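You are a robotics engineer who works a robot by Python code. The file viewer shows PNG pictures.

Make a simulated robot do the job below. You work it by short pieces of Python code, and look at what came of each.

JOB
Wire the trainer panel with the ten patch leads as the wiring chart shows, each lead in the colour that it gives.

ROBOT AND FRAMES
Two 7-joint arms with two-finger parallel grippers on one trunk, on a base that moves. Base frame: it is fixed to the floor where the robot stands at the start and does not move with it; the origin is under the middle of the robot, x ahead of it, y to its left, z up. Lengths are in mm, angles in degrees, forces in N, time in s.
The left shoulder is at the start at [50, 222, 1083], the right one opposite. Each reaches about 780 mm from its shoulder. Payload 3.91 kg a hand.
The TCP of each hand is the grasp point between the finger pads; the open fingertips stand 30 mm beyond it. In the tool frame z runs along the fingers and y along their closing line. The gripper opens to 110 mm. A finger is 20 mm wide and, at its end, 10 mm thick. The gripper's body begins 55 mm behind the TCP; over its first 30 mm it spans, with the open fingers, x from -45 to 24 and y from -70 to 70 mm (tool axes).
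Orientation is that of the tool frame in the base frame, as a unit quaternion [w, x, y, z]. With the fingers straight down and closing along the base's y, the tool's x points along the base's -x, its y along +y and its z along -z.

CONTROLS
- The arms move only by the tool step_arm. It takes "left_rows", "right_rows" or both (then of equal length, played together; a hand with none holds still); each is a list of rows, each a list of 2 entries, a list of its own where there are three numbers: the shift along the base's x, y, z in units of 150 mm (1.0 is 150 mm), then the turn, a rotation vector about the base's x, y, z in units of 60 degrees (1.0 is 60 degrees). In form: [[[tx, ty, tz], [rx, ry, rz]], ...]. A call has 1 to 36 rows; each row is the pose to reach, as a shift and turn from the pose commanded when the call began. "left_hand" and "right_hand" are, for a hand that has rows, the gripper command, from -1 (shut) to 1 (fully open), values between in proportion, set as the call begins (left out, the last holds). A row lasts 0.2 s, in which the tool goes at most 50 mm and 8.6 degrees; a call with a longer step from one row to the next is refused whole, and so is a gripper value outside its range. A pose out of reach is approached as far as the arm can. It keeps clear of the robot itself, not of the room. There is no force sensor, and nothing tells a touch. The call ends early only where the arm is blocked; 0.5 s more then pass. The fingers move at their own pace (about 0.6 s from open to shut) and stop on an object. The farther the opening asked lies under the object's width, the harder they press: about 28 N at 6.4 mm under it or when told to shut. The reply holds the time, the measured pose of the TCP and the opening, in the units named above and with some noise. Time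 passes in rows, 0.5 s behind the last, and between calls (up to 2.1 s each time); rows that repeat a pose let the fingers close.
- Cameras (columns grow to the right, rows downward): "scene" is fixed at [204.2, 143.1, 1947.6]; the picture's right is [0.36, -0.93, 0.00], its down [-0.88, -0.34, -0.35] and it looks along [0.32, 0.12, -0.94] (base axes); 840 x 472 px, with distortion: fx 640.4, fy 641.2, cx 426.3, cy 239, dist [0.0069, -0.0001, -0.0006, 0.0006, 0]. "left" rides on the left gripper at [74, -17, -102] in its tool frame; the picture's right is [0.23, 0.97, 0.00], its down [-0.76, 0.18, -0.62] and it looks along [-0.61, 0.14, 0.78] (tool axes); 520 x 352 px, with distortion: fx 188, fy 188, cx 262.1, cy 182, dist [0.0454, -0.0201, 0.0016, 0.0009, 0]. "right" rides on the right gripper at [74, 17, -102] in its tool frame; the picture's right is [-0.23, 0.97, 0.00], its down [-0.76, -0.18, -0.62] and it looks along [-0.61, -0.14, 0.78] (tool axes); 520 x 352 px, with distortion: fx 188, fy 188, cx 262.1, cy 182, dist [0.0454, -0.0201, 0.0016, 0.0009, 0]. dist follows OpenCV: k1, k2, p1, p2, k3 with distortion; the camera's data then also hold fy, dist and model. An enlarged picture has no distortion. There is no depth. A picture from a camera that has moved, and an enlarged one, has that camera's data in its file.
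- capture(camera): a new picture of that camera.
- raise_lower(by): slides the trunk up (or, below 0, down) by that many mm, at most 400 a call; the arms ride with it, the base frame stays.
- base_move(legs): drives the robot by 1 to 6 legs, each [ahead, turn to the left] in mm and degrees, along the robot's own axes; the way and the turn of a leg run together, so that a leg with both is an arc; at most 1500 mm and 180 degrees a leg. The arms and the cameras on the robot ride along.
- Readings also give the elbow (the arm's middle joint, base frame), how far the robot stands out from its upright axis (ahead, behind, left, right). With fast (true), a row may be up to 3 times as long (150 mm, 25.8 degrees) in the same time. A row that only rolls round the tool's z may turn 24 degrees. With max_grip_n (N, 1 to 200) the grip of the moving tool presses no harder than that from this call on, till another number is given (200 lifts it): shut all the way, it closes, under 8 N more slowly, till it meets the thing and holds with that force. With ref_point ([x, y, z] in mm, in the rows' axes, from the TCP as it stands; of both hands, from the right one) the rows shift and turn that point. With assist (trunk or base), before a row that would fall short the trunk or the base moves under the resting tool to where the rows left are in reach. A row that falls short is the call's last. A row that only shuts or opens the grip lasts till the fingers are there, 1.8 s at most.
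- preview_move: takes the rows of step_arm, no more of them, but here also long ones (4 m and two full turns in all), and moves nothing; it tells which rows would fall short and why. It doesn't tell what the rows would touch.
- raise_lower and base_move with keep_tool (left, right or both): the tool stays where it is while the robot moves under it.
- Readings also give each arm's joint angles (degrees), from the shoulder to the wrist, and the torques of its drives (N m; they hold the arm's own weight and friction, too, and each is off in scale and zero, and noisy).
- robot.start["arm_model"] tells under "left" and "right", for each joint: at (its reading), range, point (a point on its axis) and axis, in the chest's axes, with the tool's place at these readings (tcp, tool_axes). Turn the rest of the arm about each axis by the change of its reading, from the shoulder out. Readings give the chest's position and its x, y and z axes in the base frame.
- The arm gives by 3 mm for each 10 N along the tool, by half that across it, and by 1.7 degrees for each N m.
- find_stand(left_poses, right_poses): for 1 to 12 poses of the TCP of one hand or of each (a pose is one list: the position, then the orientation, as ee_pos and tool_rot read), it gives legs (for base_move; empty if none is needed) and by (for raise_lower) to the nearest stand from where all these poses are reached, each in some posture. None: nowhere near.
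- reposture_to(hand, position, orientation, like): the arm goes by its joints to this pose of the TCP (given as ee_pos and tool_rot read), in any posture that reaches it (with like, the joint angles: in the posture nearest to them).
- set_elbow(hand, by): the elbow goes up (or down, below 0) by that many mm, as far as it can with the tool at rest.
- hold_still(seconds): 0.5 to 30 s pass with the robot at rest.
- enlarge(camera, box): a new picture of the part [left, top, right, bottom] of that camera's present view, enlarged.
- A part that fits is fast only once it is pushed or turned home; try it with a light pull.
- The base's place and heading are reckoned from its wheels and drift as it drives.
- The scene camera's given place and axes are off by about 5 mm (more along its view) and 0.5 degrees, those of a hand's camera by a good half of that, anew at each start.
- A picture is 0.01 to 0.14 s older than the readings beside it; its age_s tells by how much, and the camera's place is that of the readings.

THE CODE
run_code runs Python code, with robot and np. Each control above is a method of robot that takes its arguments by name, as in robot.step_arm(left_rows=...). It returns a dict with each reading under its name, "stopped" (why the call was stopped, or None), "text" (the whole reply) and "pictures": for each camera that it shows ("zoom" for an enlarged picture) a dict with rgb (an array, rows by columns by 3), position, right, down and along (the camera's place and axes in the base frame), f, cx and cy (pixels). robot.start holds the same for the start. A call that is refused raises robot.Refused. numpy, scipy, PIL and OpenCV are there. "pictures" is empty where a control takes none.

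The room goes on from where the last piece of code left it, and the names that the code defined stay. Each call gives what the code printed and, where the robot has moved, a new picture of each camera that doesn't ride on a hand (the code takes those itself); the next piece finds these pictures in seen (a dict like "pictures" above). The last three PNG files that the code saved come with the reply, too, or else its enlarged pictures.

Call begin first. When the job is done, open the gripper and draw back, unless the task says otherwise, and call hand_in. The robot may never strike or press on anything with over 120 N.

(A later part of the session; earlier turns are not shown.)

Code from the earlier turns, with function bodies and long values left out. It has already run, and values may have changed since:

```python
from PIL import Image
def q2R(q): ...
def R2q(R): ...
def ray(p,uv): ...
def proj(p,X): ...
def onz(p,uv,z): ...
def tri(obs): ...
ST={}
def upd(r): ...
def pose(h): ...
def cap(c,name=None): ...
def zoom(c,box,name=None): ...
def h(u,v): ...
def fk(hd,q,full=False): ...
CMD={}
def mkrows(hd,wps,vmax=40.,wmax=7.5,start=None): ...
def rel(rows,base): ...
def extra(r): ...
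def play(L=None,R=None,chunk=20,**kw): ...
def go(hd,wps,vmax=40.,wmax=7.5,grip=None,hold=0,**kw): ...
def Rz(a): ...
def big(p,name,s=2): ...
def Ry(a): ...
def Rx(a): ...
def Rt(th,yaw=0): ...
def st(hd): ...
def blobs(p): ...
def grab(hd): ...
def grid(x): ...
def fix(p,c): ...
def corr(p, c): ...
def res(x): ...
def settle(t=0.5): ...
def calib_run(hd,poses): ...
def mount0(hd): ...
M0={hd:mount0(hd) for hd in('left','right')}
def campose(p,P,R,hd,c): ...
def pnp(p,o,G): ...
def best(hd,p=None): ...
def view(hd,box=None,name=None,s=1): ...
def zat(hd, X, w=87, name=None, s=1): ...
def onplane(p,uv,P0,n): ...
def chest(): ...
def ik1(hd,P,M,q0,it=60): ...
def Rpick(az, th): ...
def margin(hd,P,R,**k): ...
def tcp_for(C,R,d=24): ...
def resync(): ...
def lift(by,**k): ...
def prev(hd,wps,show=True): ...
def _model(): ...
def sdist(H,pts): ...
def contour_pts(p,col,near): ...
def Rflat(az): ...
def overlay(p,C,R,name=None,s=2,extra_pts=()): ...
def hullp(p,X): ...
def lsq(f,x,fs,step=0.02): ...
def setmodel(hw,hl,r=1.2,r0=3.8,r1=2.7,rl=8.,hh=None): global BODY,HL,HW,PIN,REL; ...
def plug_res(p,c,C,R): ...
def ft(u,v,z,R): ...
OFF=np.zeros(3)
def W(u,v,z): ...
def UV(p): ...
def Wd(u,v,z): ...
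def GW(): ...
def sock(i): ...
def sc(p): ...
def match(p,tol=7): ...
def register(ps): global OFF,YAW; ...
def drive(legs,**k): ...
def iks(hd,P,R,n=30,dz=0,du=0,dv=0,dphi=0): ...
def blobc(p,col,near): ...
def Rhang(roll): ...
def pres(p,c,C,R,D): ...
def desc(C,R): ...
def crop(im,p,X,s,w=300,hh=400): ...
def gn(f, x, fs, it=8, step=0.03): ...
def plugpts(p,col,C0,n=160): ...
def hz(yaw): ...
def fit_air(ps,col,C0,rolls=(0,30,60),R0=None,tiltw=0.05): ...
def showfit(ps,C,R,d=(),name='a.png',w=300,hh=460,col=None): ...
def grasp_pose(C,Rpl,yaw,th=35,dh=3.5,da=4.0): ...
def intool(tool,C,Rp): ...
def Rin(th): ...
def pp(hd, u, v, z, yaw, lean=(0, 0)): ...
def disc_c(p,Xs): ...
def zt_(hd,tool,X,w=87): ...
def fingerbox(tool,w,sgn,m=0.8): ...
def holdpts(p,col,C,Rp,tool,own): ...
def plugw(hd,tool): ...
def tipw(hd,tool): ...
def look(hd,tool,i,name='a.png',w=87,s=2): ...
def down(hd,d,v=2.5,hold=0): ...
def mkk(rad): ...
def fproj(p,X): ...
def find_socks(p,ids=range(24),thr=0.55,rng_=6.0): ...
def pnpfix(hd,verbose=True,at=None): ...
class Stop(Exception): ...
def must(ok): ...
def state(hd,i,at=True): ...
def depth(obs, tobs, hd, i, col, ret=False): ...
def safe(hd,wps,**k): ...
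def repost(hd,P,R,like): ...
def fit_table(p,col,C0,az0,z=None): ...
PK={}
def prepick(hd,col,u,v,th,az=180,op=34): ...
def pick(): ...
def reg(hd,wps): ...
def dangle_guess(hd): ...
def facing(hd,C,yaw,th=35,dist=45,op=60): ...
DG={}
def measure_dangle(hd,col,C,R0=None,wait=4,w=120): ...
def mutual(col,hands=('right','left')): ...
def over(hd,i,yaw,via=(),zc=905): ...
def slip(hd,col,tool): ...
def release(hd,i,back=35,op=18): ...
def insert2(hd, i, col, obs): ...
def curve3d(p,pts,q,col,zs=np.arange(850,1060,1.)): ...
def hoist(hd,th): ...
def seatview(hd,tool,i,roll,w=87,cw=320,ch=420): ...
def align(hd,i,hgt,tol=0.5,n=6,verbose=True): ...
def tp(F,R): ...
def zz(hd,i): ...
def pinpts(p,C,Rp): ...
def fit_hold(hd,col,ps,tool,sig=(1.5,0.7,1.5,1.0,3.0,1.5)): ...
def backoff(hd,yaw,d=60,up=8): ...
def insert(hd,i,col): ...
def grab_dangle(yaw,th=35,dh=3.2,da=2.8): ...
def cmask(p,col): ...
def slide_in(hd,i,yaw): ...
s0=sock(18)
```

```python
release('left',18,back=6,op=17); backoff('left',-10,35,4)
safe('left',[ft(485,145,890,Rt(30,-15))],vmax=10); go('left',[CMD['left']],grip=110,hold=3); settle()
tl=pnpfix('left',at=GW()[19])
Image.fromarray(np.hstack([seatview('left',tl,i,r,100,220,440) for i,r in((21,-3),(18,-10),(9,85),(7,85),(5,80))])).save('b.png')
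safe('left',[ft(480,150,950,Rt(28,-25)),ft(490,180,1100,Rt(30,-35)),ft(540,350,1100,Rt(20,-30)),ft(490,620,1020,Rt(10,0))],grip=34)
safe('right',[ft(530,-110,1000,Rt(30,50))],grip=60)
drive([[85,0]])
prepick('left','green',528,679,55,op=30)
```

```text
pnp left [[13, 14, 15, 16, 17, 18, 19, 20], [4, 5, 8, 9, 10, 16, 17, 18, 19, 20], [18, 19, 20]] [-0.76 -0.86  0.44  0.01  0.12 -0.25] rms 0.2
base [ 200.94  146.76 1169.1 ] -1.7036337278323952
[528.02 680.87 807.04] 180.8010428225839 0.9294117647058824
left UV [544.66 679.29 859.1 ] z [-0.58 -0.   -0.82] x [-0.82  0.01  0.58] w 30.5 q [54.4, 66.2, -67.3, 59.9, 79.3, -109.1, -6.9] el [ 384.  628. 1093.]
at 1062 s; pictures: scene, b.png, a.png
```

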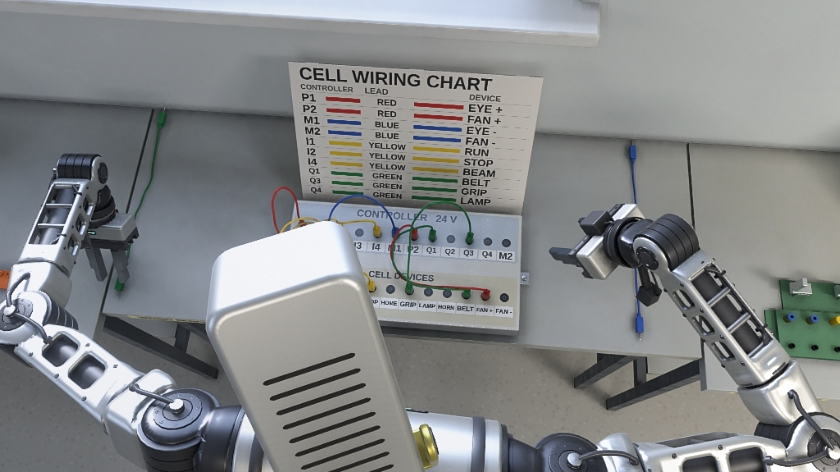

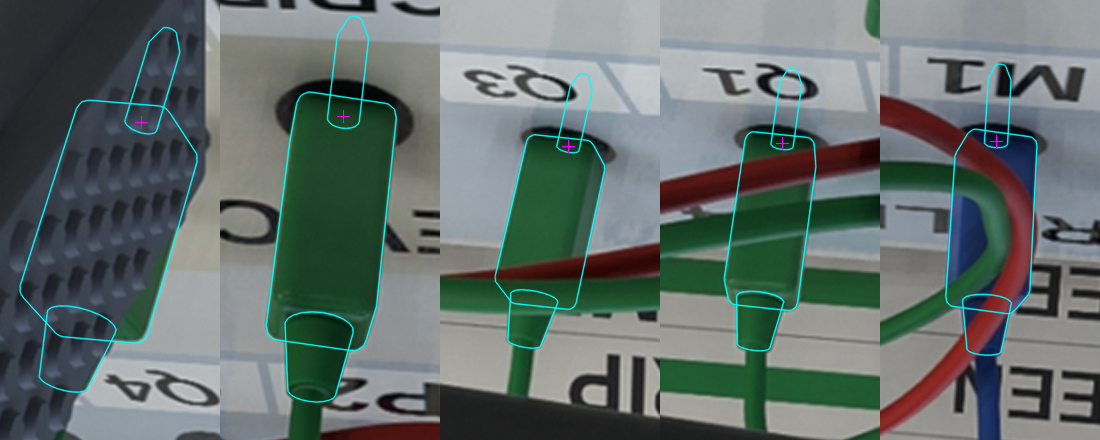

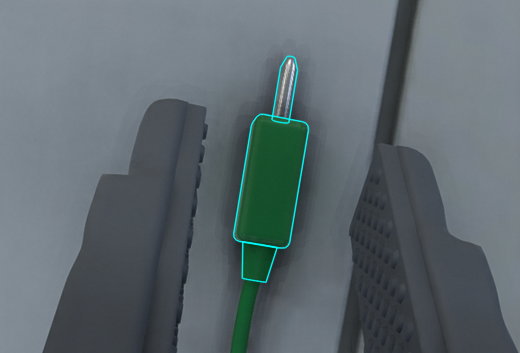

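```python
go('left',[CMD['left']],grip=22,hold=2)
pick(); PK['C']=W(528,645,807); hoist('left',55)
drive([[-85,0]])
reg('right',[ft(590,-20,970,Rt(12,40)),ft(590,-20,960,Rt(25,65))])
safe('right',[ft(580,-100,980,Rt(35,70))])
safe('left',[ft(590,470,1340,Rt(55,-25)),ft(585,10,1340,Rt(55,-40)),ft(570,10,1250,Rt(55,-40))],vmax=16,wmax=3); st('left')
Ce=dangle_guess('left'); facing('right',Ce,65); st('right')
measure_dangle('right','green',Ce)
```

```text
before closing [-0.66  0.13 31.23] 0.09460534091402906 0.8470588235294118
width 11.2
base [ 116.57  148.62 1166.1 ] -1.7036337278323952
register [4, 4] [-1.06 -0.37  0.03] 0.2 OFF [0.16 0.55 0.  ] YAW 16.34
left UV [ 552.52   26.92 1266.6 ] z [ 0.63 -0.53 -0.57] x [-0.44  0.37 -0.82] w 11.2 q [100.0, 5.5, -58.8, 98.5, 60.3, -86.8, 50.3] el [ 465.  373. 1230.]
right UV [ 574.28  -73.04 1002.7 ] z [ 0.24  0.52 -0.82] x [-0.35 -0.74 -0.57] w 59.7 q [60.2, 61.6, -54.3, 107.3, 95.0, -71.1, -27.4] el [ 298. -333. 1102.]
swing mm 0.007608705750839088
Traceback (most recent call last):
  File "code56", line 18, in measure_dangle
    Cp,Rpl,cost,d=fit_air([pz,ps_],col,C,**({} if R0 is None else dict(rolls=(0,),R0=R0))); print(desc(Cp,Rpl),cost,d)
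                  ~~~~~~~^^^^^^^^^^^^^^^^^^^^^^^^^^^^^^^^^^^^^^^^^^^^^^^^^^^^^^^^^^^^^^^^^
  File "code36", line 5, in fit_air
    C1=tri([(p,b[0]) for p,b in zip(ps,bs)])[0] if len(ps)>1 else C0
       ~~~^^^^^^^^^^^^^^^^^^^^^^^^^^^^^^^^^^
  File "code2", line 26, in tri
    rs=[ray(p,uv) for p,uv in obs]
        ~~~^^^^^^
  File "code2", line 12, in ray
    n=cv2.undistortPointsIter(np.array([[uv]],float),K,d,None,None,(3,50,1e-9))[0,0]
      ~~~~~~~~~~~~~~~~~~~~~~~^^^^^^^^^^^^^^^^^^^^^^^^^^^^^^^^^^^^^^^^^^^^^^^^^^
cv2.error: OpenCV(4.12.0) /io/opencv/modules/calib3d/src/undistort.dispatch.cpp:538: error: (-215:Assertion failed) npoints >= 0 && src.isContinuous() && (depth == CV_32F || depth == CV_64F) in function 'undistortPoints'
at 1104 s; pictures: scene, a.png
```

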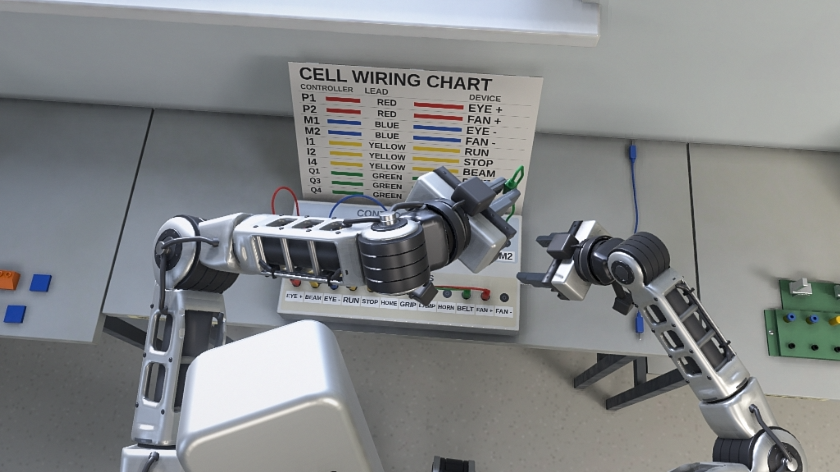

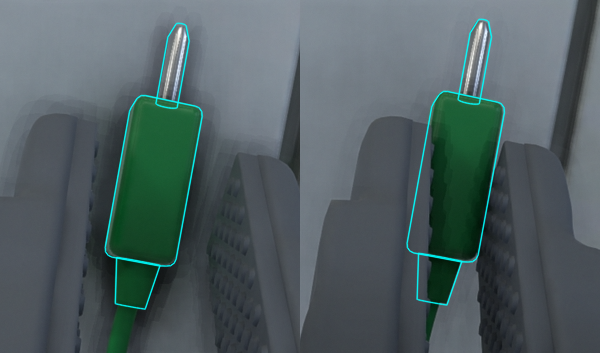

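```python
safe('left',[ft(595,25,1250,Rt(55,-75))],vmax=5,wmax=3)
measure_dangle('right','green',dangle_guess('left'),wait=5)
```

```text
swing mm 0.021771893165237227
C [608.16  -8.8  980.05] axis [-0.04  0.03 -1.  ] roll 32.2 (0.44, 0.9) [ 0.04 -2.31 -1.14]
at 1112 s; pictures: scene, a.png
```

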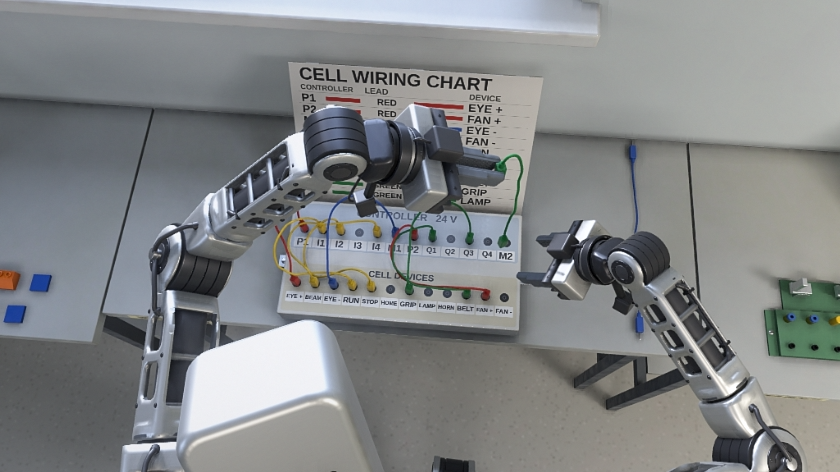

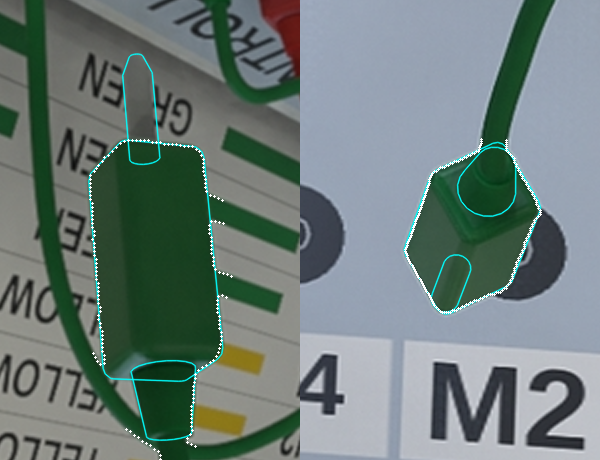

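```python
facing('right',DG['C'],32,dist=55)
measure_dangle('right','green',DG['C'],R0=DG['R'],wait=1)
```

```text
swing mm 0.013047623706728092
C [609.27  -9.69 979.82] axis [-0.04  0.03 -1.  ] roll 28.8 (0.31, 0.95) [-1.19 -1.77 -1.13]
at 1115 s; pictures: scene, a.png
```

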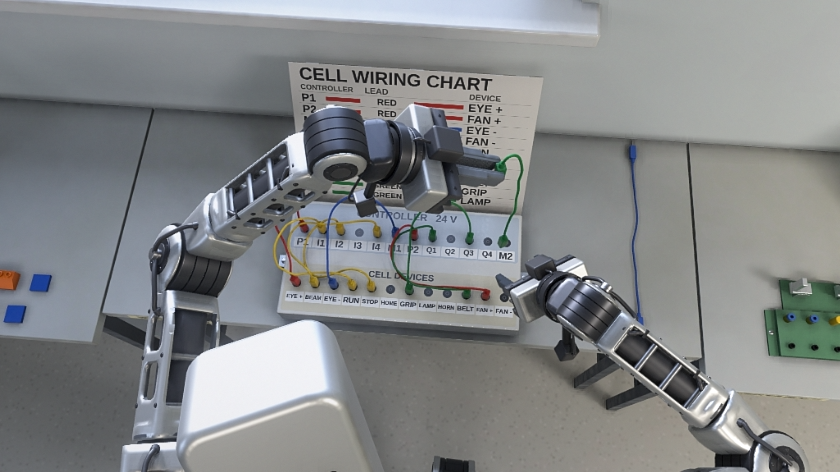

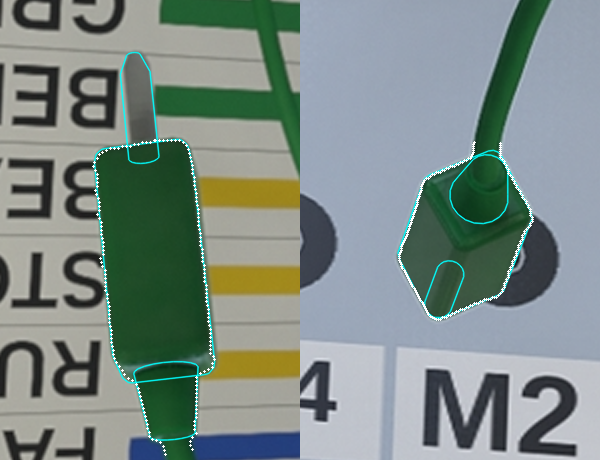

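```python
DG['C']=DG['C']+Wd(-0.6,-0.6,0)
grab_dangle(30)
safe('left',[pp('left',570,35,1150,-45)],vmax=20)
safe('right',[pp('right',612,-88,945,55)],vmax=15)
safe('left',[pp('left',578,8,1040,-30),pp('left',578,5,948,-30)],vmax=20); st('left')
mutual('green')
```

```text
shift across view [-0.46  0.52 -0.07] (0.33, 0.91)
width 10.9
left UV [556.44  15.77 965.3 ] z [ 0.71 -0.41 -0.57] x [-0.49  0.29 -0.82] w 11.2 q [66.4, 7.3, -87.0, 106.5, 15.6, -76.6, 72.4] el [ 448.  380. 1049.]
pnp left [[7, 8, 10, 11], [10], []] [-0.21 -1.21 -0.2   0.01  0.12 -0.14] rms 0.38
pnp right [[8, 9, 10, 11, 22, 23], [5, 6, 7, 8, 9, 10, 11], [9, 10, 11]] [-0.11 -0.43 -0.88 -0.15  0.27 -0.11] rms 0.17
hold right n [60, 66] dx [-0.44  0.31 -1.59 -0.04 -0.65  0.06] inl 0.9 pin [[-0.0, -0.15], [-0.05, -0.05]]
    [ 0.58  0.91 24.28]
hold left n [79, 259] dx [-0.56 -0.04  1.54 -0.06  0.23 -0.05] inl 0.89 pin [[-0.05, -0.0], [0.3, -0.15]]
    [-1.22  0.46 32.77]
at 1127 s; pictures: scene, a.png
```

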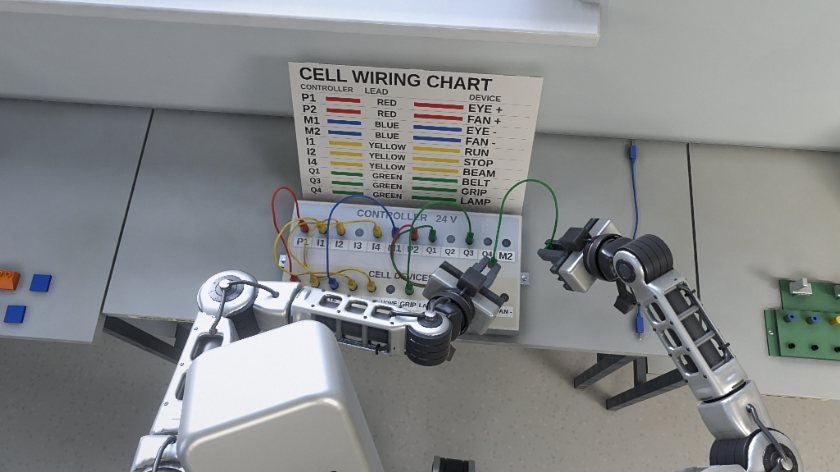

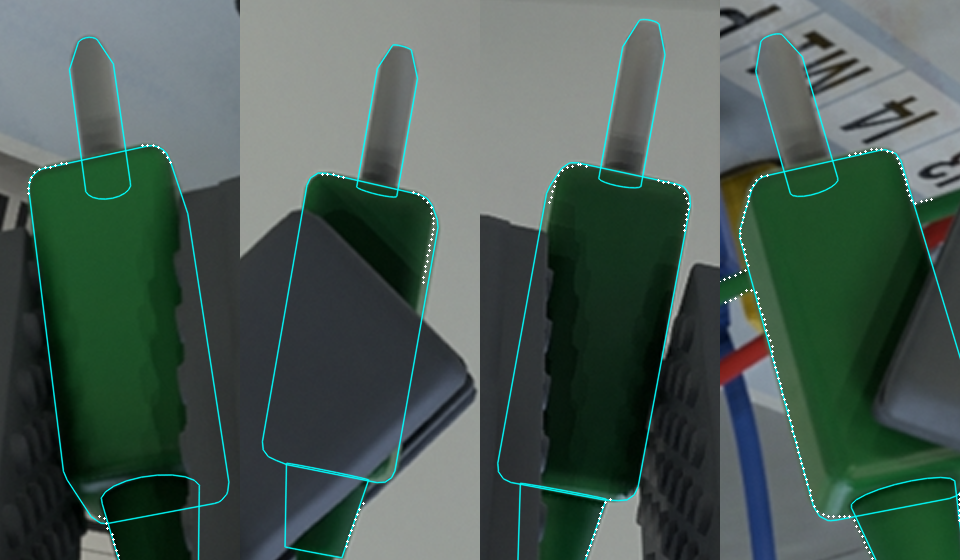

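```python
safe('left',[pp('left',570,15,965,-30),pp('left',497,70,960,-25)],vmax=15)
tool=over('right',10,85,via=[pp('right',654,-40,910,85)],zc=890)
d=insert('right',10,'green')
```

```text
right UV [655.48 -10.76 897.6 ] z [ 0.05  0.56 -0.83] x [-0.08 -0.82 -0.56] w 10.8 q [61.5, 35.5, -62.5, 71.5, 94.6, -73.3, -60.3] el [ 382. -240. 1052.]
pnp right [[10, 11, 21, 22, 23], [10, 11, 16], [10]] [-0.02 -0.49 -0.86 -0.23  0.19 -0.09] rms 0.21
  err [[-0.14, 1.67, -0.39], [-0.01, -0.97, -0.33], [-0.02, -0.93, -0.33], [-0.02, -0.83, -0.34], [-0.12, 0.21, -0.29]] tilt [ 0.28 -0.31]
cmd 4.5 tip [-0.03  0.42 -3.38] by readings 3.6 slip 0.1
cmd 11 tip [-0.06  0.53 -8.24] by readings 8.6 slip 0.4
cmd 18 tip [ -0.17   0.78 -13.67] by readings 13.8 slip 1.4
cmd 20 tip [ -0.02   0.55 -13.55] by readings 13.8 slip 1.4
cmd 12.5 tip [ -0.05   0.4  -13.56] by readings 13.7 slip 1.5
cmd 18.5 tip [ -0.2    0.82 -13.84] by readings 13.8 slip 1.4
at 1145 s; pictures: scene, a.png
```

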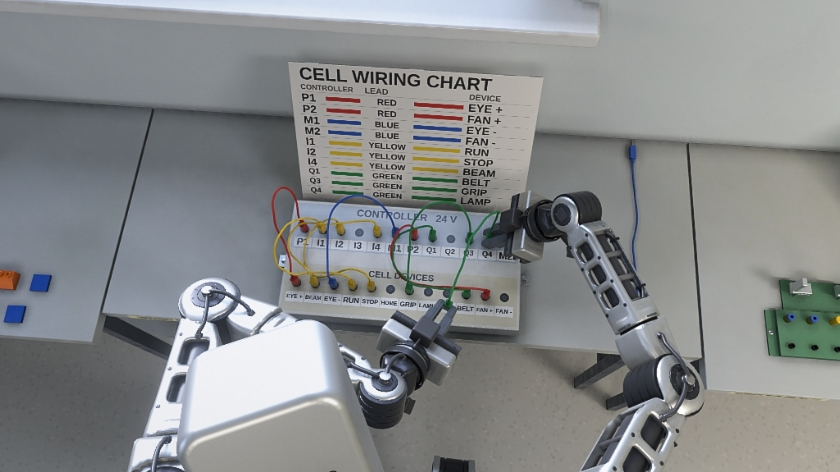

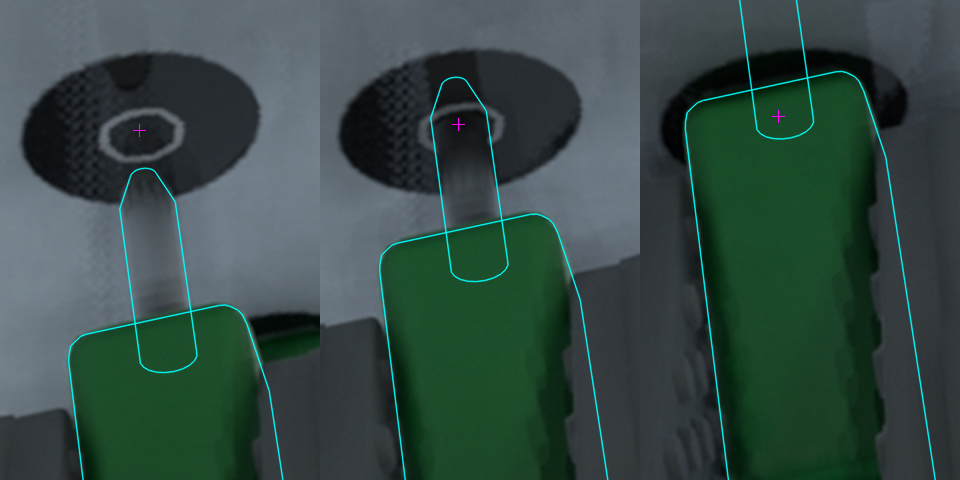

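```python
release('right',10,back=10); backoff('right',85,70)
safe('right',[ft(600,-110,915,Rt(38,85)),ft(500,-100,910,Rt(38,85)),ft(490,-35,895,Rt(38,85))],vmax=20); go('right',[CMD['right']],grip=70)
s0=sock(19)
safe('left',[pp('left',497,s0[1]-10,925,-15),pp('left',508,s0[1],882,-8)],vmax=10); settle(1)
mutual('green',hands=('left',))
pr=view('right',box=[130,40,400,223],name='c.png',s=2)
```

```text
pnp left [[], [17, 18, 19, 20, 21], [8, 18, 19, 20]] [-0.31 -0.82 -0.57 -0.03  0.01 -0.31] rms 0.11
pnp right [[11, 21, 22, 23], [8, 16, 18, 19, 20, 21, 22, 23], []] [-0.51 -0.05 -0.87 -0.05  0.01 -0.06] rms 0.14
hold left n [87, 132] dx [-0.13  0.05  0.   -0.02 -0.12  0.08] inl 0.94 pin [[0.05, -0.25], [0.1, -0.05]]
    [-1.35  0.51 32.77]
at 1158 s; pictures: scene, a.png, c.png
```

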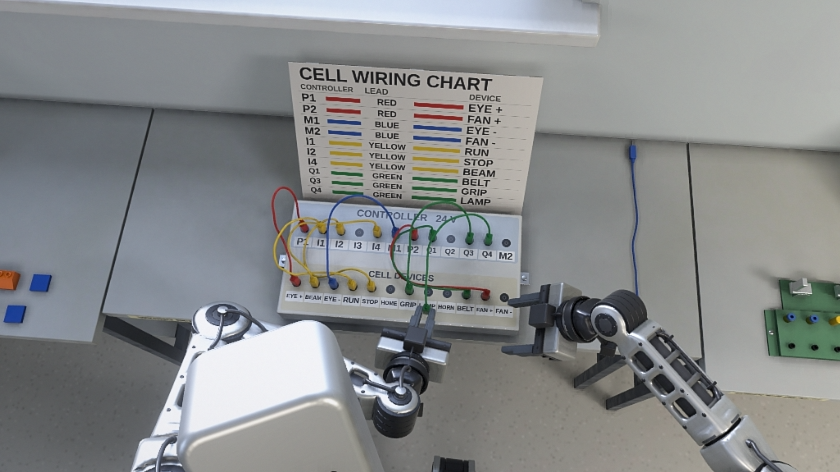

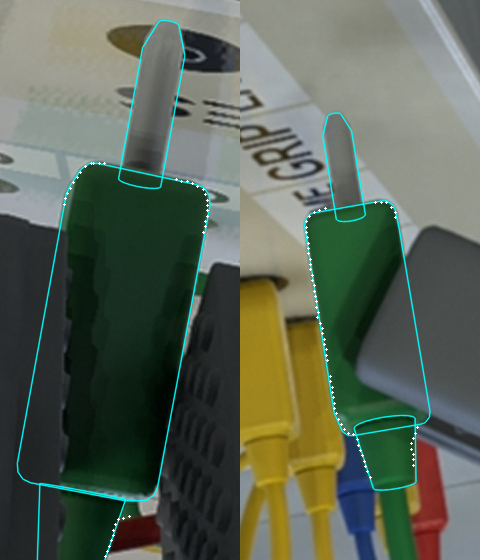

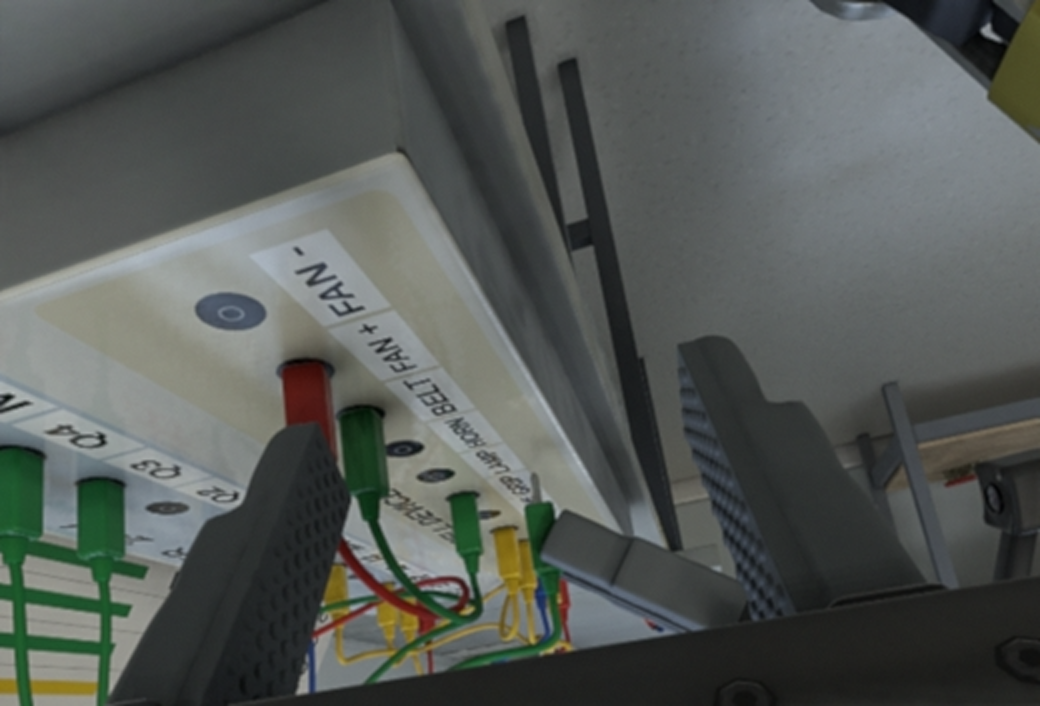

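```python
tool=slide_in('left',19,-6)
d=insert('left',19,'green')
pr=view('right',box=[180,100,340,208],name='c.png',s=2)
```

```text
pnp left [[17, 18, 19, 20, 21], [3, 4, 6, 8, 9, 17, 18, 19, 20, 21], [8, 19]] [-0.54 -0.98 -0.03 -0.   -0.04 -0.11] rms 0.19
  err [[-0.26, 0.95, -2.07], [0.88, -0.01, 1.02], [-0.04, 0.94, 0.9], [-0.09, -0.14, 0.95]] tilt [0.06 0.06]
cmd 4.5 tip [ 0.13  0.11 -3.65] by readings 2.5 slip -0.1
cmd 11 tip [ 0.12  0.03 -8.31] by readings 7.4 slip 0.0
cmd 18 tip [  0.2    0.06 -13.61] by readings 12.6 slip 1.8
cmd 20 tip [  0.23   0.02 -13.64] by readings 12.9 slip 2.0
cmd 12.5 tip [  0.03   0.03 -13.53] by readings 13.3 slip 1.4
cmd 18.5 tip [  0.1    0.02 -13.57] by readings 13.8 slip 1.2
at 1172 s; pictures: scene, a.png, c.png
```

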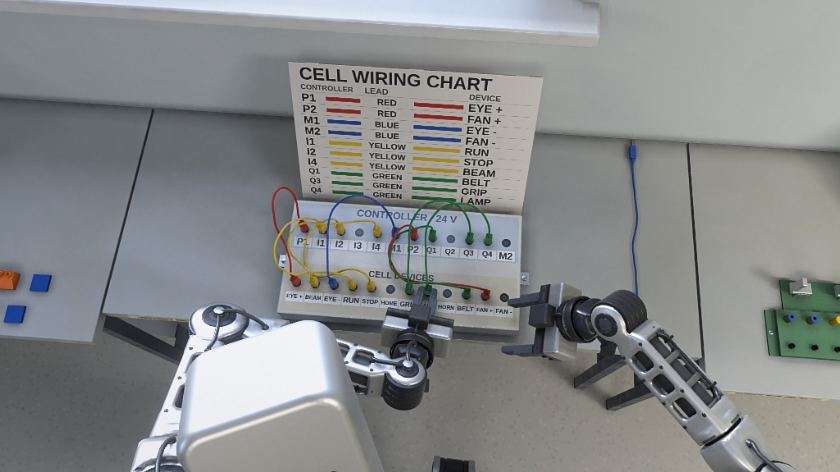

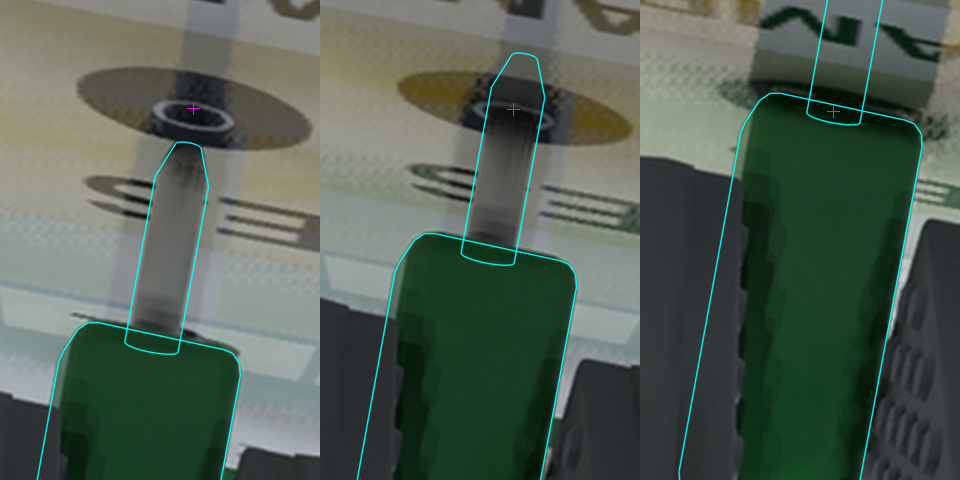

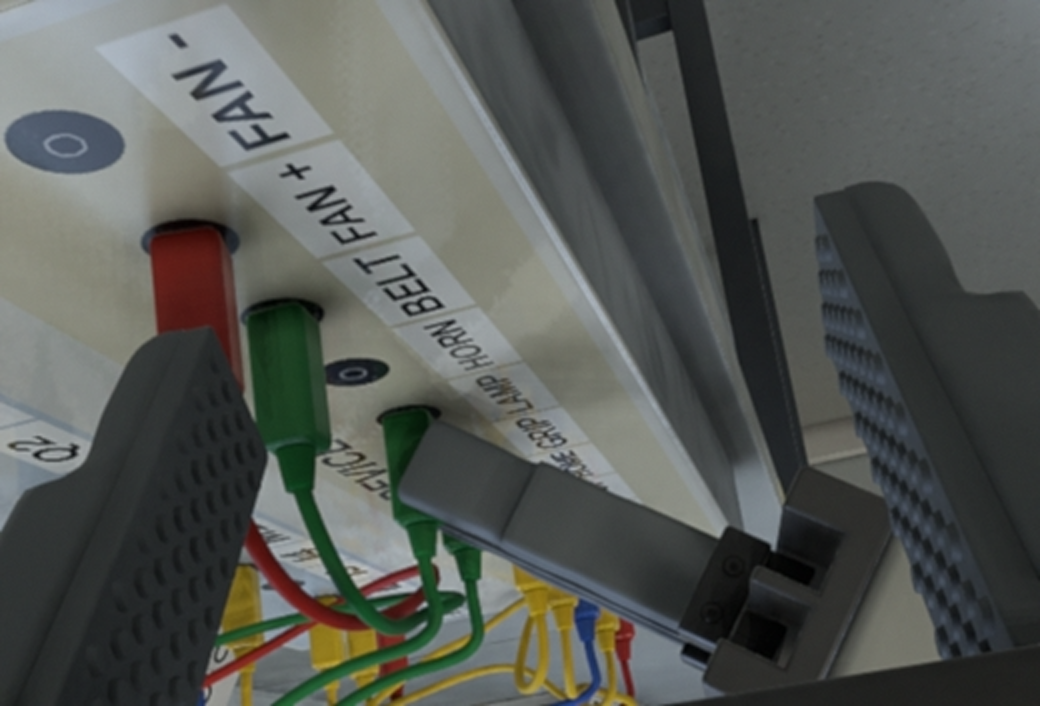

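```python
release('left',19,back=6,op=17); backoff('left',-6,35,4)
safe('left',[ft(485,115,890,Rt(30,-15)),ft(470,120,950,Rt(28,-25)),ft(480,170,1100,Rt(30,-35))],vmax=15); go('left',[CMD['left']],grip=60)
safe('right',[ft(490,-120,930,Rt(35,75)),ft(490,-200,980,Rt(20,35)),ft(480,-260,980,Rt(10,0))],grip=30)
drive([[78,0]])
prepick('right','blue',532,-280,50,op=30)
```

```text
base [ 194.79  146.78 1165.  ] -1.6373169552964058
[ 534.07 -280.85  806.87] 180.95850561505515 0.9322033898305084
right UV [ 551.32 -279.72  853.9 ] z [-0.64  0.01 -0.77] x [-0.77  0.    0.64] w 29.8 q [68.7, 55.7, -89.0, 68.1, 93.2, -109.3, 11.9] el [ 402. -315. 1100.]
at 1190 s; pictures: scene, a.png
```

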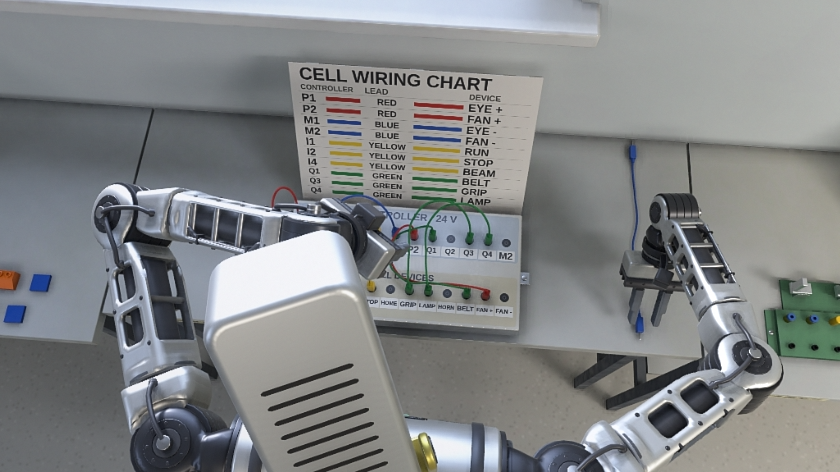

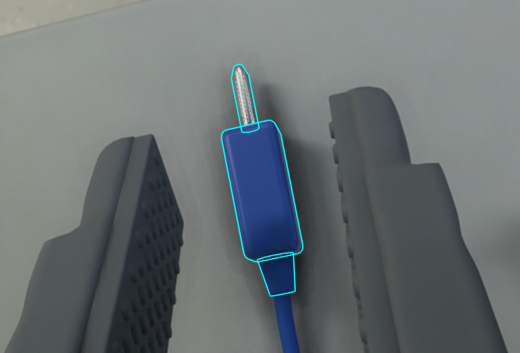

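```python
pick(); hoist('right',50)
drive([[-78,0]])
safe('right',[ft(575,-150,1270,Rt(50,25)),ft(555,-72,1270,Rt(50,65))],vmax=14,wmax=3)
safe('left',[ft(480,80,1080,Rt(28,-30))],grip=60)
safe('left',[ft(490,30,1010,Rt(25,-25))]); settle()
ps=[view('left')]; o=find_socks(ps[0]); print([(i,(onz(ps[0],b,845.3)-GW()[i])[:2].round(1).tolist()) for i,b,s_ in o])
Ce=dangle_guess('right'); facing('left',Ce,-25,dist=55); st('left')
measure_dangle('left','blue',Ce)
```

```text
before closing [-0.37 -0.26 30.74] -0.5265925858877551 0.8926553672316384
width 11.1
base [ 116.63  148.54 1165.9 ] -1.6373169552964058
[(4, [0.2, 1.3]), (5, [0.0, 2.6]), (6, [1.0, 1.3]), (7, [0.8, 1.1]), (8, [0.6, 1.3]), (9, [0.3, 1.0]), (10, [0.4, 1.1]), (11, [1.0, 1.0]), (14, [0.8, 2.4]), (15, [0.7, 2.0]), (16, [0.7, 1.9]), (17, [0.8, 1.9]), (18, [0.8, 1.6]), (19, [0.9, 1.2]), (20, [0.9, 1.3]), (21, [0.6, 1.5]), (22, [0.5, 1.2]), (23, [0.5, 1.3])]
left UV [ 505.53   -6.83 1023.7 ] z [ 0.52 -0.24 -0.82] x [-0.74  0.35 -0.57] w 59.7 q [87.3, -4.0, -86.4, 100.4, 53.6, -87.9, 79.8] el [ 465.  324. 1160.]
swing mm 0.021354590033799054
C [575.24 -40.29 999.58] axis [ 0.   -0.05 -1.  ] roll 70.6 (0.37, 0.88) [-0.93 -1.44 -0.97]
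at 1223 s; pictures: scene, a.png
```

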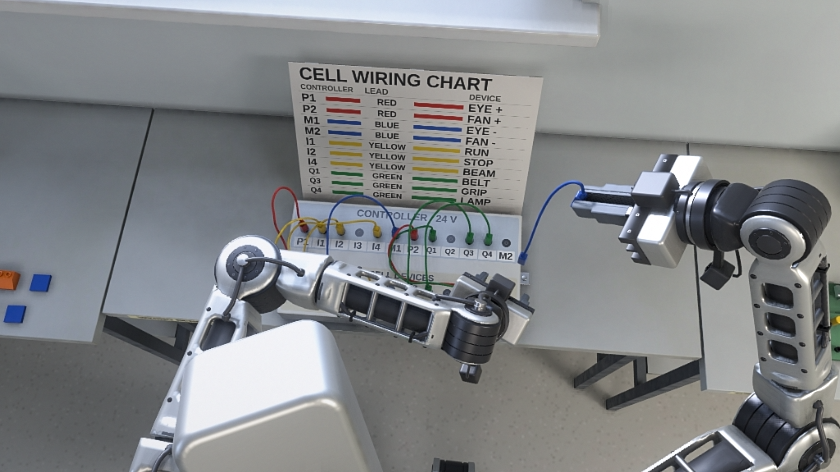

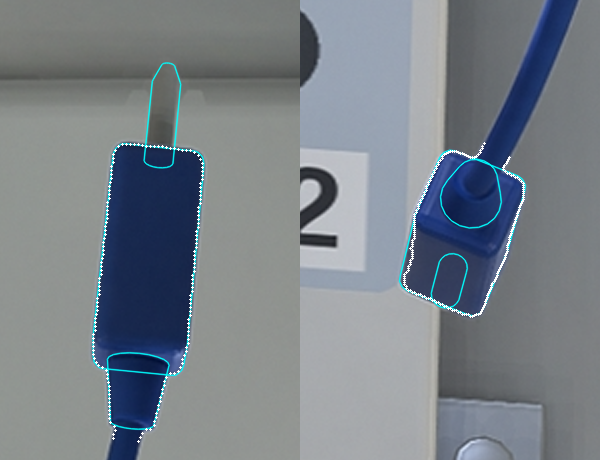

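```python
OFF=OFF+np.array([0.5,1.0,0])
grab_dangle(-20)
safe('right',[pp('right',570,-110,1150,62)],vmax=20)
safe('left',[pp('left',540,-35,940,-22)],vmax=15)
safe('right',[pp('right',572,-128,1030,62),pp('right',572,-128,935,62)],vmax=20); st('left'); st('right')
mutual('blue')
```

```text
shift across view [ 0.19 -0.8   0.39] (0.16, 0.98)
width 11.1
left UV [526.25 -29.99 960.9 ] z [ 0.53 -0.22 -0.82] x [-0.76  0.3  -0.58] w 11.1 q [81.8, -8.6, -93.0, 89.8, 47.3, -81.8, 81.5] el [ 458.  298. 1130.]
right UV [ 563.11 -149.9   953.6 ] z [ 0.36  0.68 -0.64] x [-0.3  -0.57 -0.77] w 11.0 q [39.9, 75.5, -49.3, 101.1, 118.8, -50.4, -58.9] el [ 220. -362. 1111.]
pnp left [[6, 7, 8, 9, 10, 11, 18, 19, 20, 21, 22, 23], [8, 9, 10, 11, 21, 22, 23], [11]] [ 0.21 -0.34 -0.03  0.07  0.01  0.  ] rms 0.24
pnp right [[23], [6, 7, 8, 9, 10, 11, 19, 20, 22, 23], [7, 8, 9, 10, 11]] [ 0.25  0.53  0.2  -0.12  0.21 -0.03] rms 0.24
hold right n [111, 175] dx [-0.35  0.5   0.12  0.1  -1.48 -0.04] inl 0.92 pin [[-0.0, -0.0], [-0.15, 0.1]]
    [-0.72  1.   30.85]
hold left n [96, 88] dx [ 0.26 -0.   -1.88 -0.15  0.54  0.11] inl 0.76 pin [[-0.0, -0.15], [0.15, -0.05]]
    [ 1.28  0.6  24.  ]
at 1235 s; pictures: scene, a.png
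```

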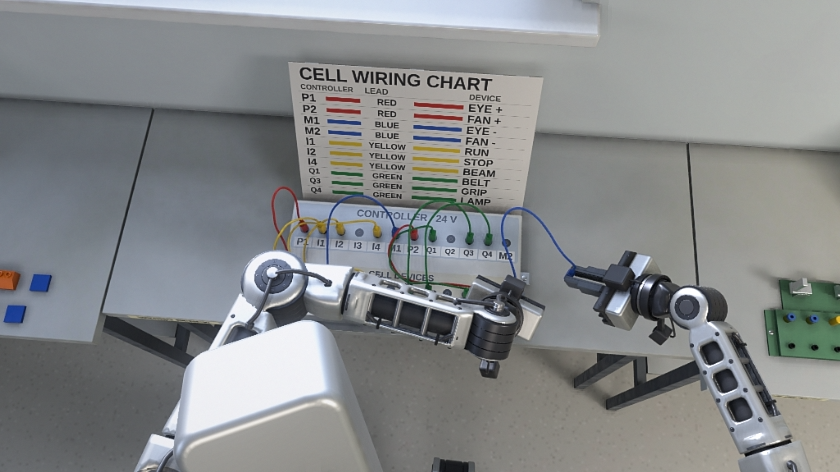

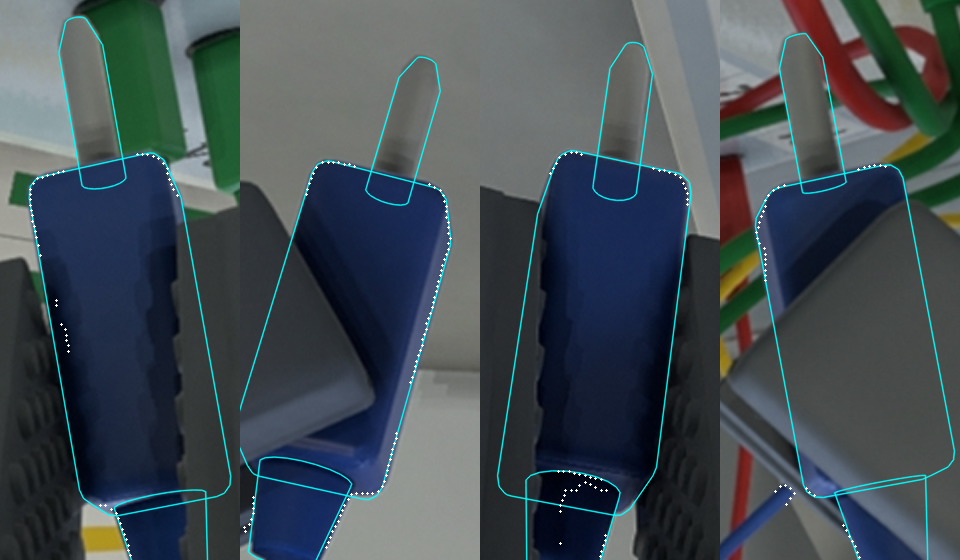

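```python
safe('left',[pp('left',485,0,925,-12)],vmax=15)
tool=over('right',11,65,via=[pp('right',640,-70,905,65)],zc=890)
def cross(hd,obs,i,col,tool):
    tobs=pnpfix(obs,at=GW()[i]); C,Rp=plugw(hd,tool); p=zt_(obs,tobs,C-[0,0,8],87)
    cam=tool[0]+tool[1].apply(M0[hd][0]); v=GW()[i]-cam; v/=np.linalg.norm(v)
    c=holdpts(p,col,C,Rp,tool,False); D=np.linalg.norm(C-p['position']); pins=pinpts(p,C,Rp)
    x,cost,inl=gn(lambda x:(pres(p,c,C+x[0]*v,Rp,D),x*0.1),np.zeros(1),(1.0,0.3)); print('along own ray',x,inl,len(c),'pin',[t[2] for t in pins])
    return crop(overlay(p,C,Rp,extra_pts=[GW()[i]]),p,GW()[i]+[0,0,12],2,420,560)
Image.fromarray(np.hstack([look('right',tool,11,None),cross('right','left',11,'blue',tool)])).save('a.png')
```

```text
right UV [648.27 -51.69 899.4 ] z [ 0.32  0.68 -0.67] x [-0.28 -0.6  -0.75] w 11.0 q [49.7, 48.5, -57.2, 83.3, 100.9, -52.2, -52.1] el [ 323. -291. 1048.]
pnp right [[10, 11, 22, 23], [7, 9, 10, 11], [10, 11]] [ 0.46  1.09 -0.49 -0.18  0.15 -0.12] rms 0.19
  err [[-1.64, -0.35, -2.17], [0.3, -0.06, -0.17]] tilt [ 0.3  -0.18]
pnp left [[17, 18, 19, 20, 21, 22, 23], [7, 8, 9, 20, 21, 22, 23], [9]] [-0.59  0.33  0.67  0.06  0.   -0.27] rms 0.19
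along own ray [1.96] 0.48333333333333334 60 pin []
at 1241 s; pictures: scene, a.png
```

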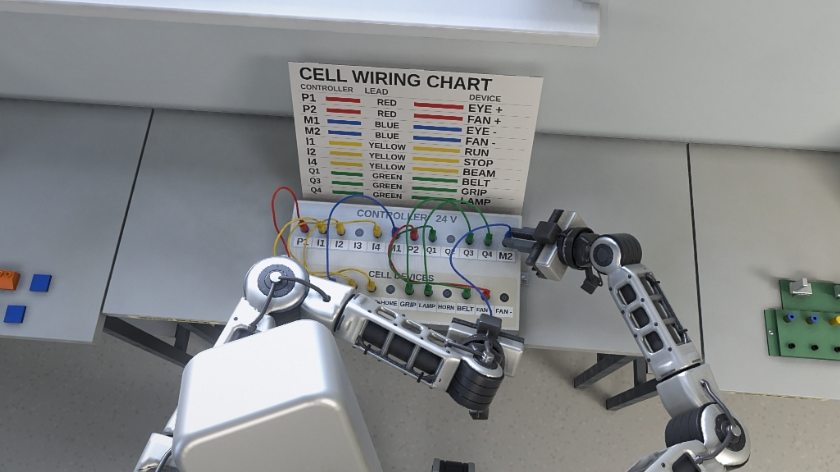

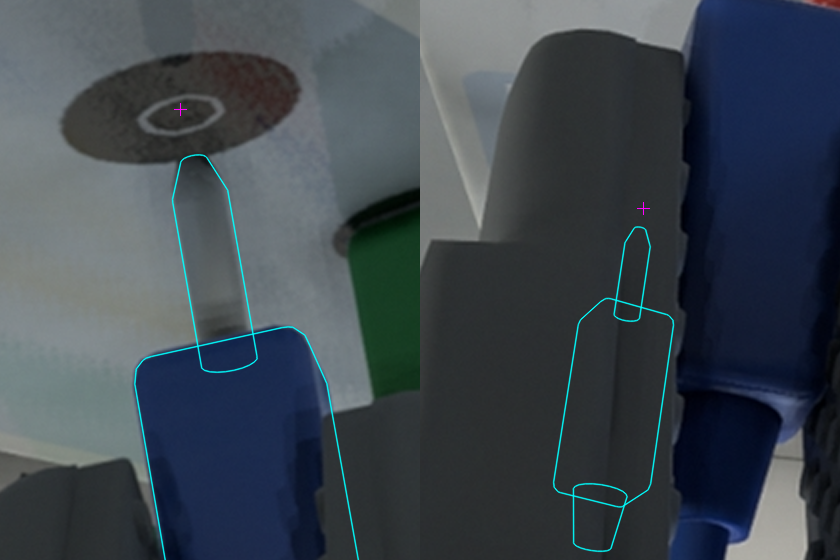

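```python
d=insert('right',11,'blue')
```

```text
cmd 4.5 tip [ 0.06  0.26 -3.51] by readings 2.9 slip 0.0
cmd 11 tip [ 0.02  0.25 -8.01] by readings 7.8 slip 0.0
cmd 18 tip [  0.02   0.2  -13.53] by readings 14.3 slip 1.3
cmd 20 tip [  0.02   0.17 -13.56] by readings 14.5 slip 1.2
cmd 12.5 tip [ -0.04   0.18 -13.51] by readings 14.2 slip 1.4
cmd 18.5 tip [  0.03   0.22 -13.51] by readings 14.4 slip 1.5
at 1250 s; pictures: scene, a.png
```

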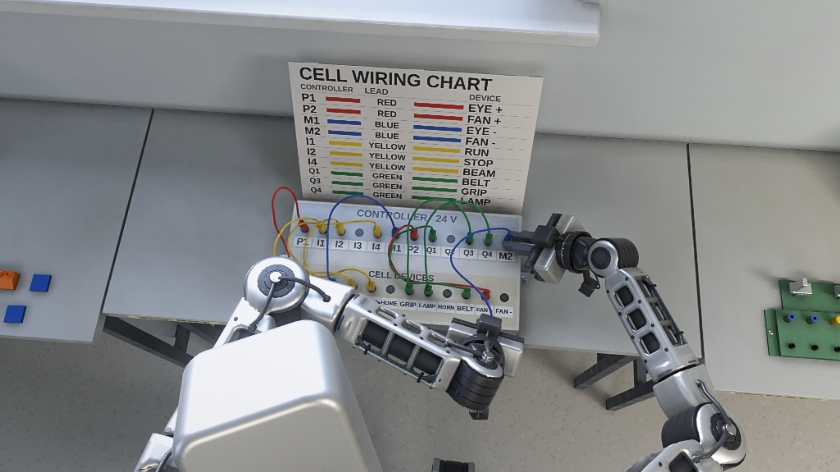

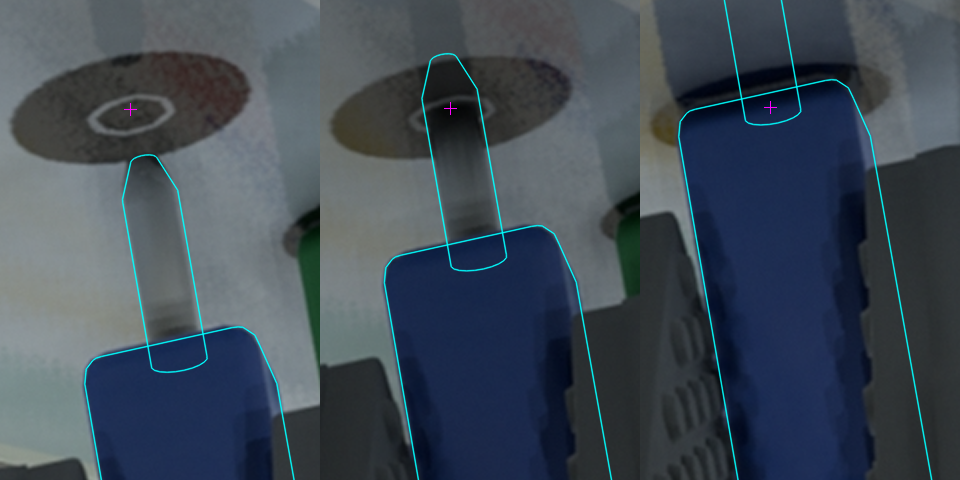

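```python
release('right',11,back=10); backoff('right',65,70)
safe('right',[ft(600,-170,920,Rt(42,85))],vmax=20); go('right',[CMD['right']],grip=110)
s0=sock(23)
safe('left',[pp('left',495,s0[1],905,-10),pp('left',510,s0[1],882,-8)],vmax=10)
tool=slide_in('left',23,-8)
d=insert('left',23,'blue')
```

```text
pnp left [[18, 19, 20, 21, 22, 23], [8, 21, 22, 23], [23]] [ 0.15 -0.7  -0.48  0.03  0.02 -0.28] rms 0.2
  err [[0.27, 0.28, 0.12]] tilt [0.01 0.  ]
cmd 4.5 tip [-0.63  0.11 -3.17] by readings 3.1 slip 0.0
cmd 11 tip [-0.42  0.16 -7.78] by readings 9.0 slip 0.3
cmd 18 tip [ -0.25   0.22 -13.48] by readings 13.7 slip 0.3
cmd 20 tip [ -0.42   0.1  -13.4 ] by readings 13.7 slip 0.4
cmd 12.5 tip [ -0.37   0.17 -11.36] by readings 11.3 slip 0.3
cmd 18.5 tip [ -0.35   0.16 -11.34] by readings 11.5 slip 0.3
at 1270 s; pictures: scene, a.png
```

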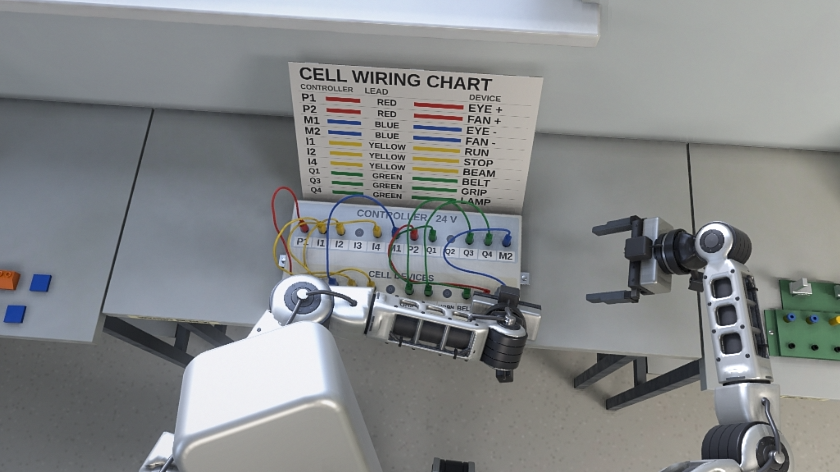

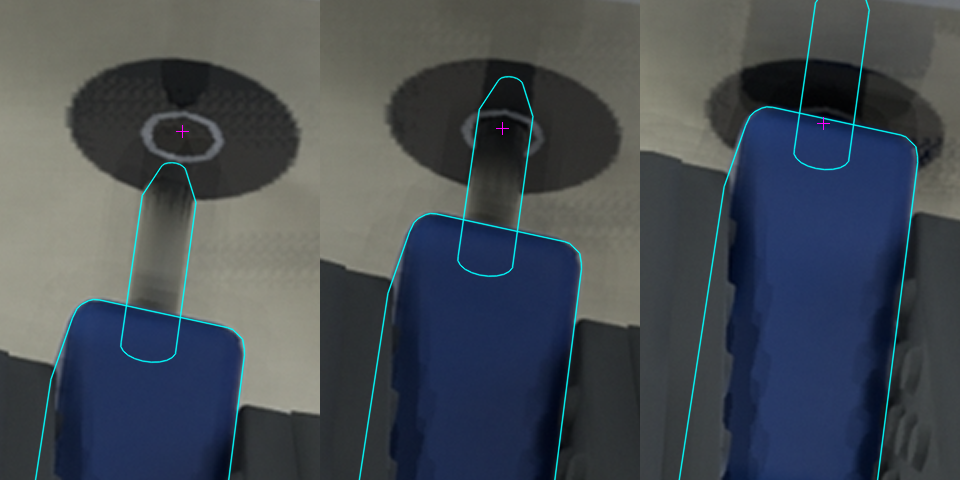

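```python
print(ST['chest position'],ST['left_joint angles'],ST['left_joint torques'])
tool,e=state('left',23)
for k in range(8):
    must(down('left',2 if k else 4)); settle(); tool,e=state('left',23); print('   ',ST['chest position'][2],(pose('left')[0]-CMD['left'][0]).round(1),ST['left_joint torques'])
    if e[2]<-13.2: break
look('left',tool,23);
```

```text
[69.2, 175.8, 1170.6] [73.1, -14.0, -100.0, 77.9, 38.9, -81.4, 93.7] [10.25, -0.48, 4.0, 2.41, -0.57, 0.01, -0.03]
tip-sock [ -0.32   0.16 -11.36] tool-cmd [-0.36  0.19  1.62]
tip-sock [ -0.4    0.09 -13.38] tool-cmd [-0.62  0.05  3.55]
    1170.5 [0.1 0.2 1.9] [9.12, -0.18, 3.12, 2.62, -0.23, 0.3, -0.06]
at 1271 s; pictures: scene, a.png
```

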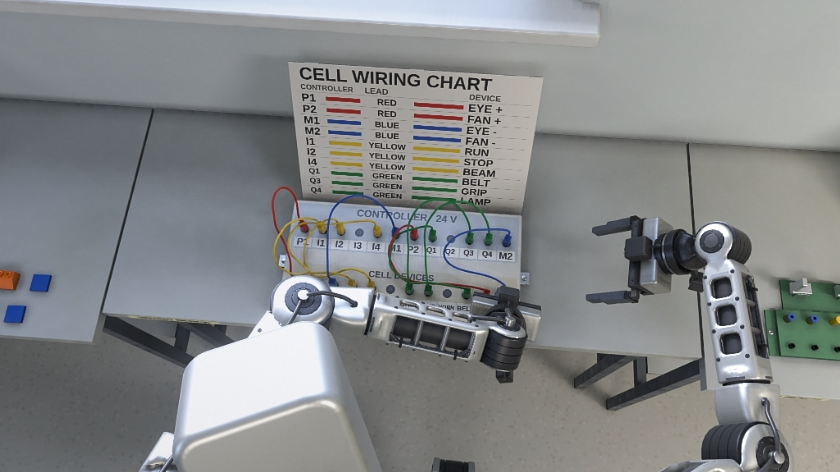

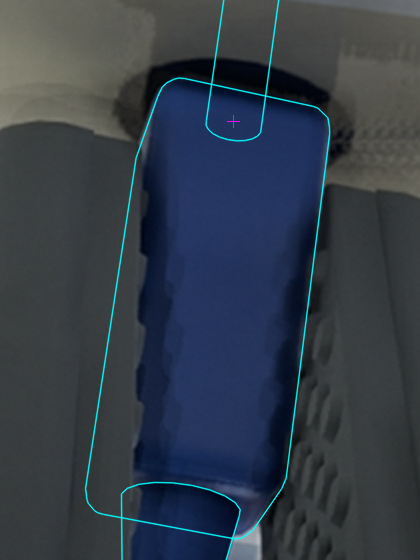

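```python
print(state('left',23))
```

```text
tip-sock [ -0.4    0.07 -13.39] tool-cmd [-0.61  0.02  3.55]
((array([524.8 , 124.39, 879.93]), Rotation.from_matrix(array([[-0.8 , -0.14,  0.58],
                            [-0.12,  0.99,  0.08],
                            [-0.58, -0.  , -0.81]]))), array([ -0.4 ,   0.07, -13.39]))
at 1271 s; pictures: 2746_zoom.png, 2747_zoom.png
```

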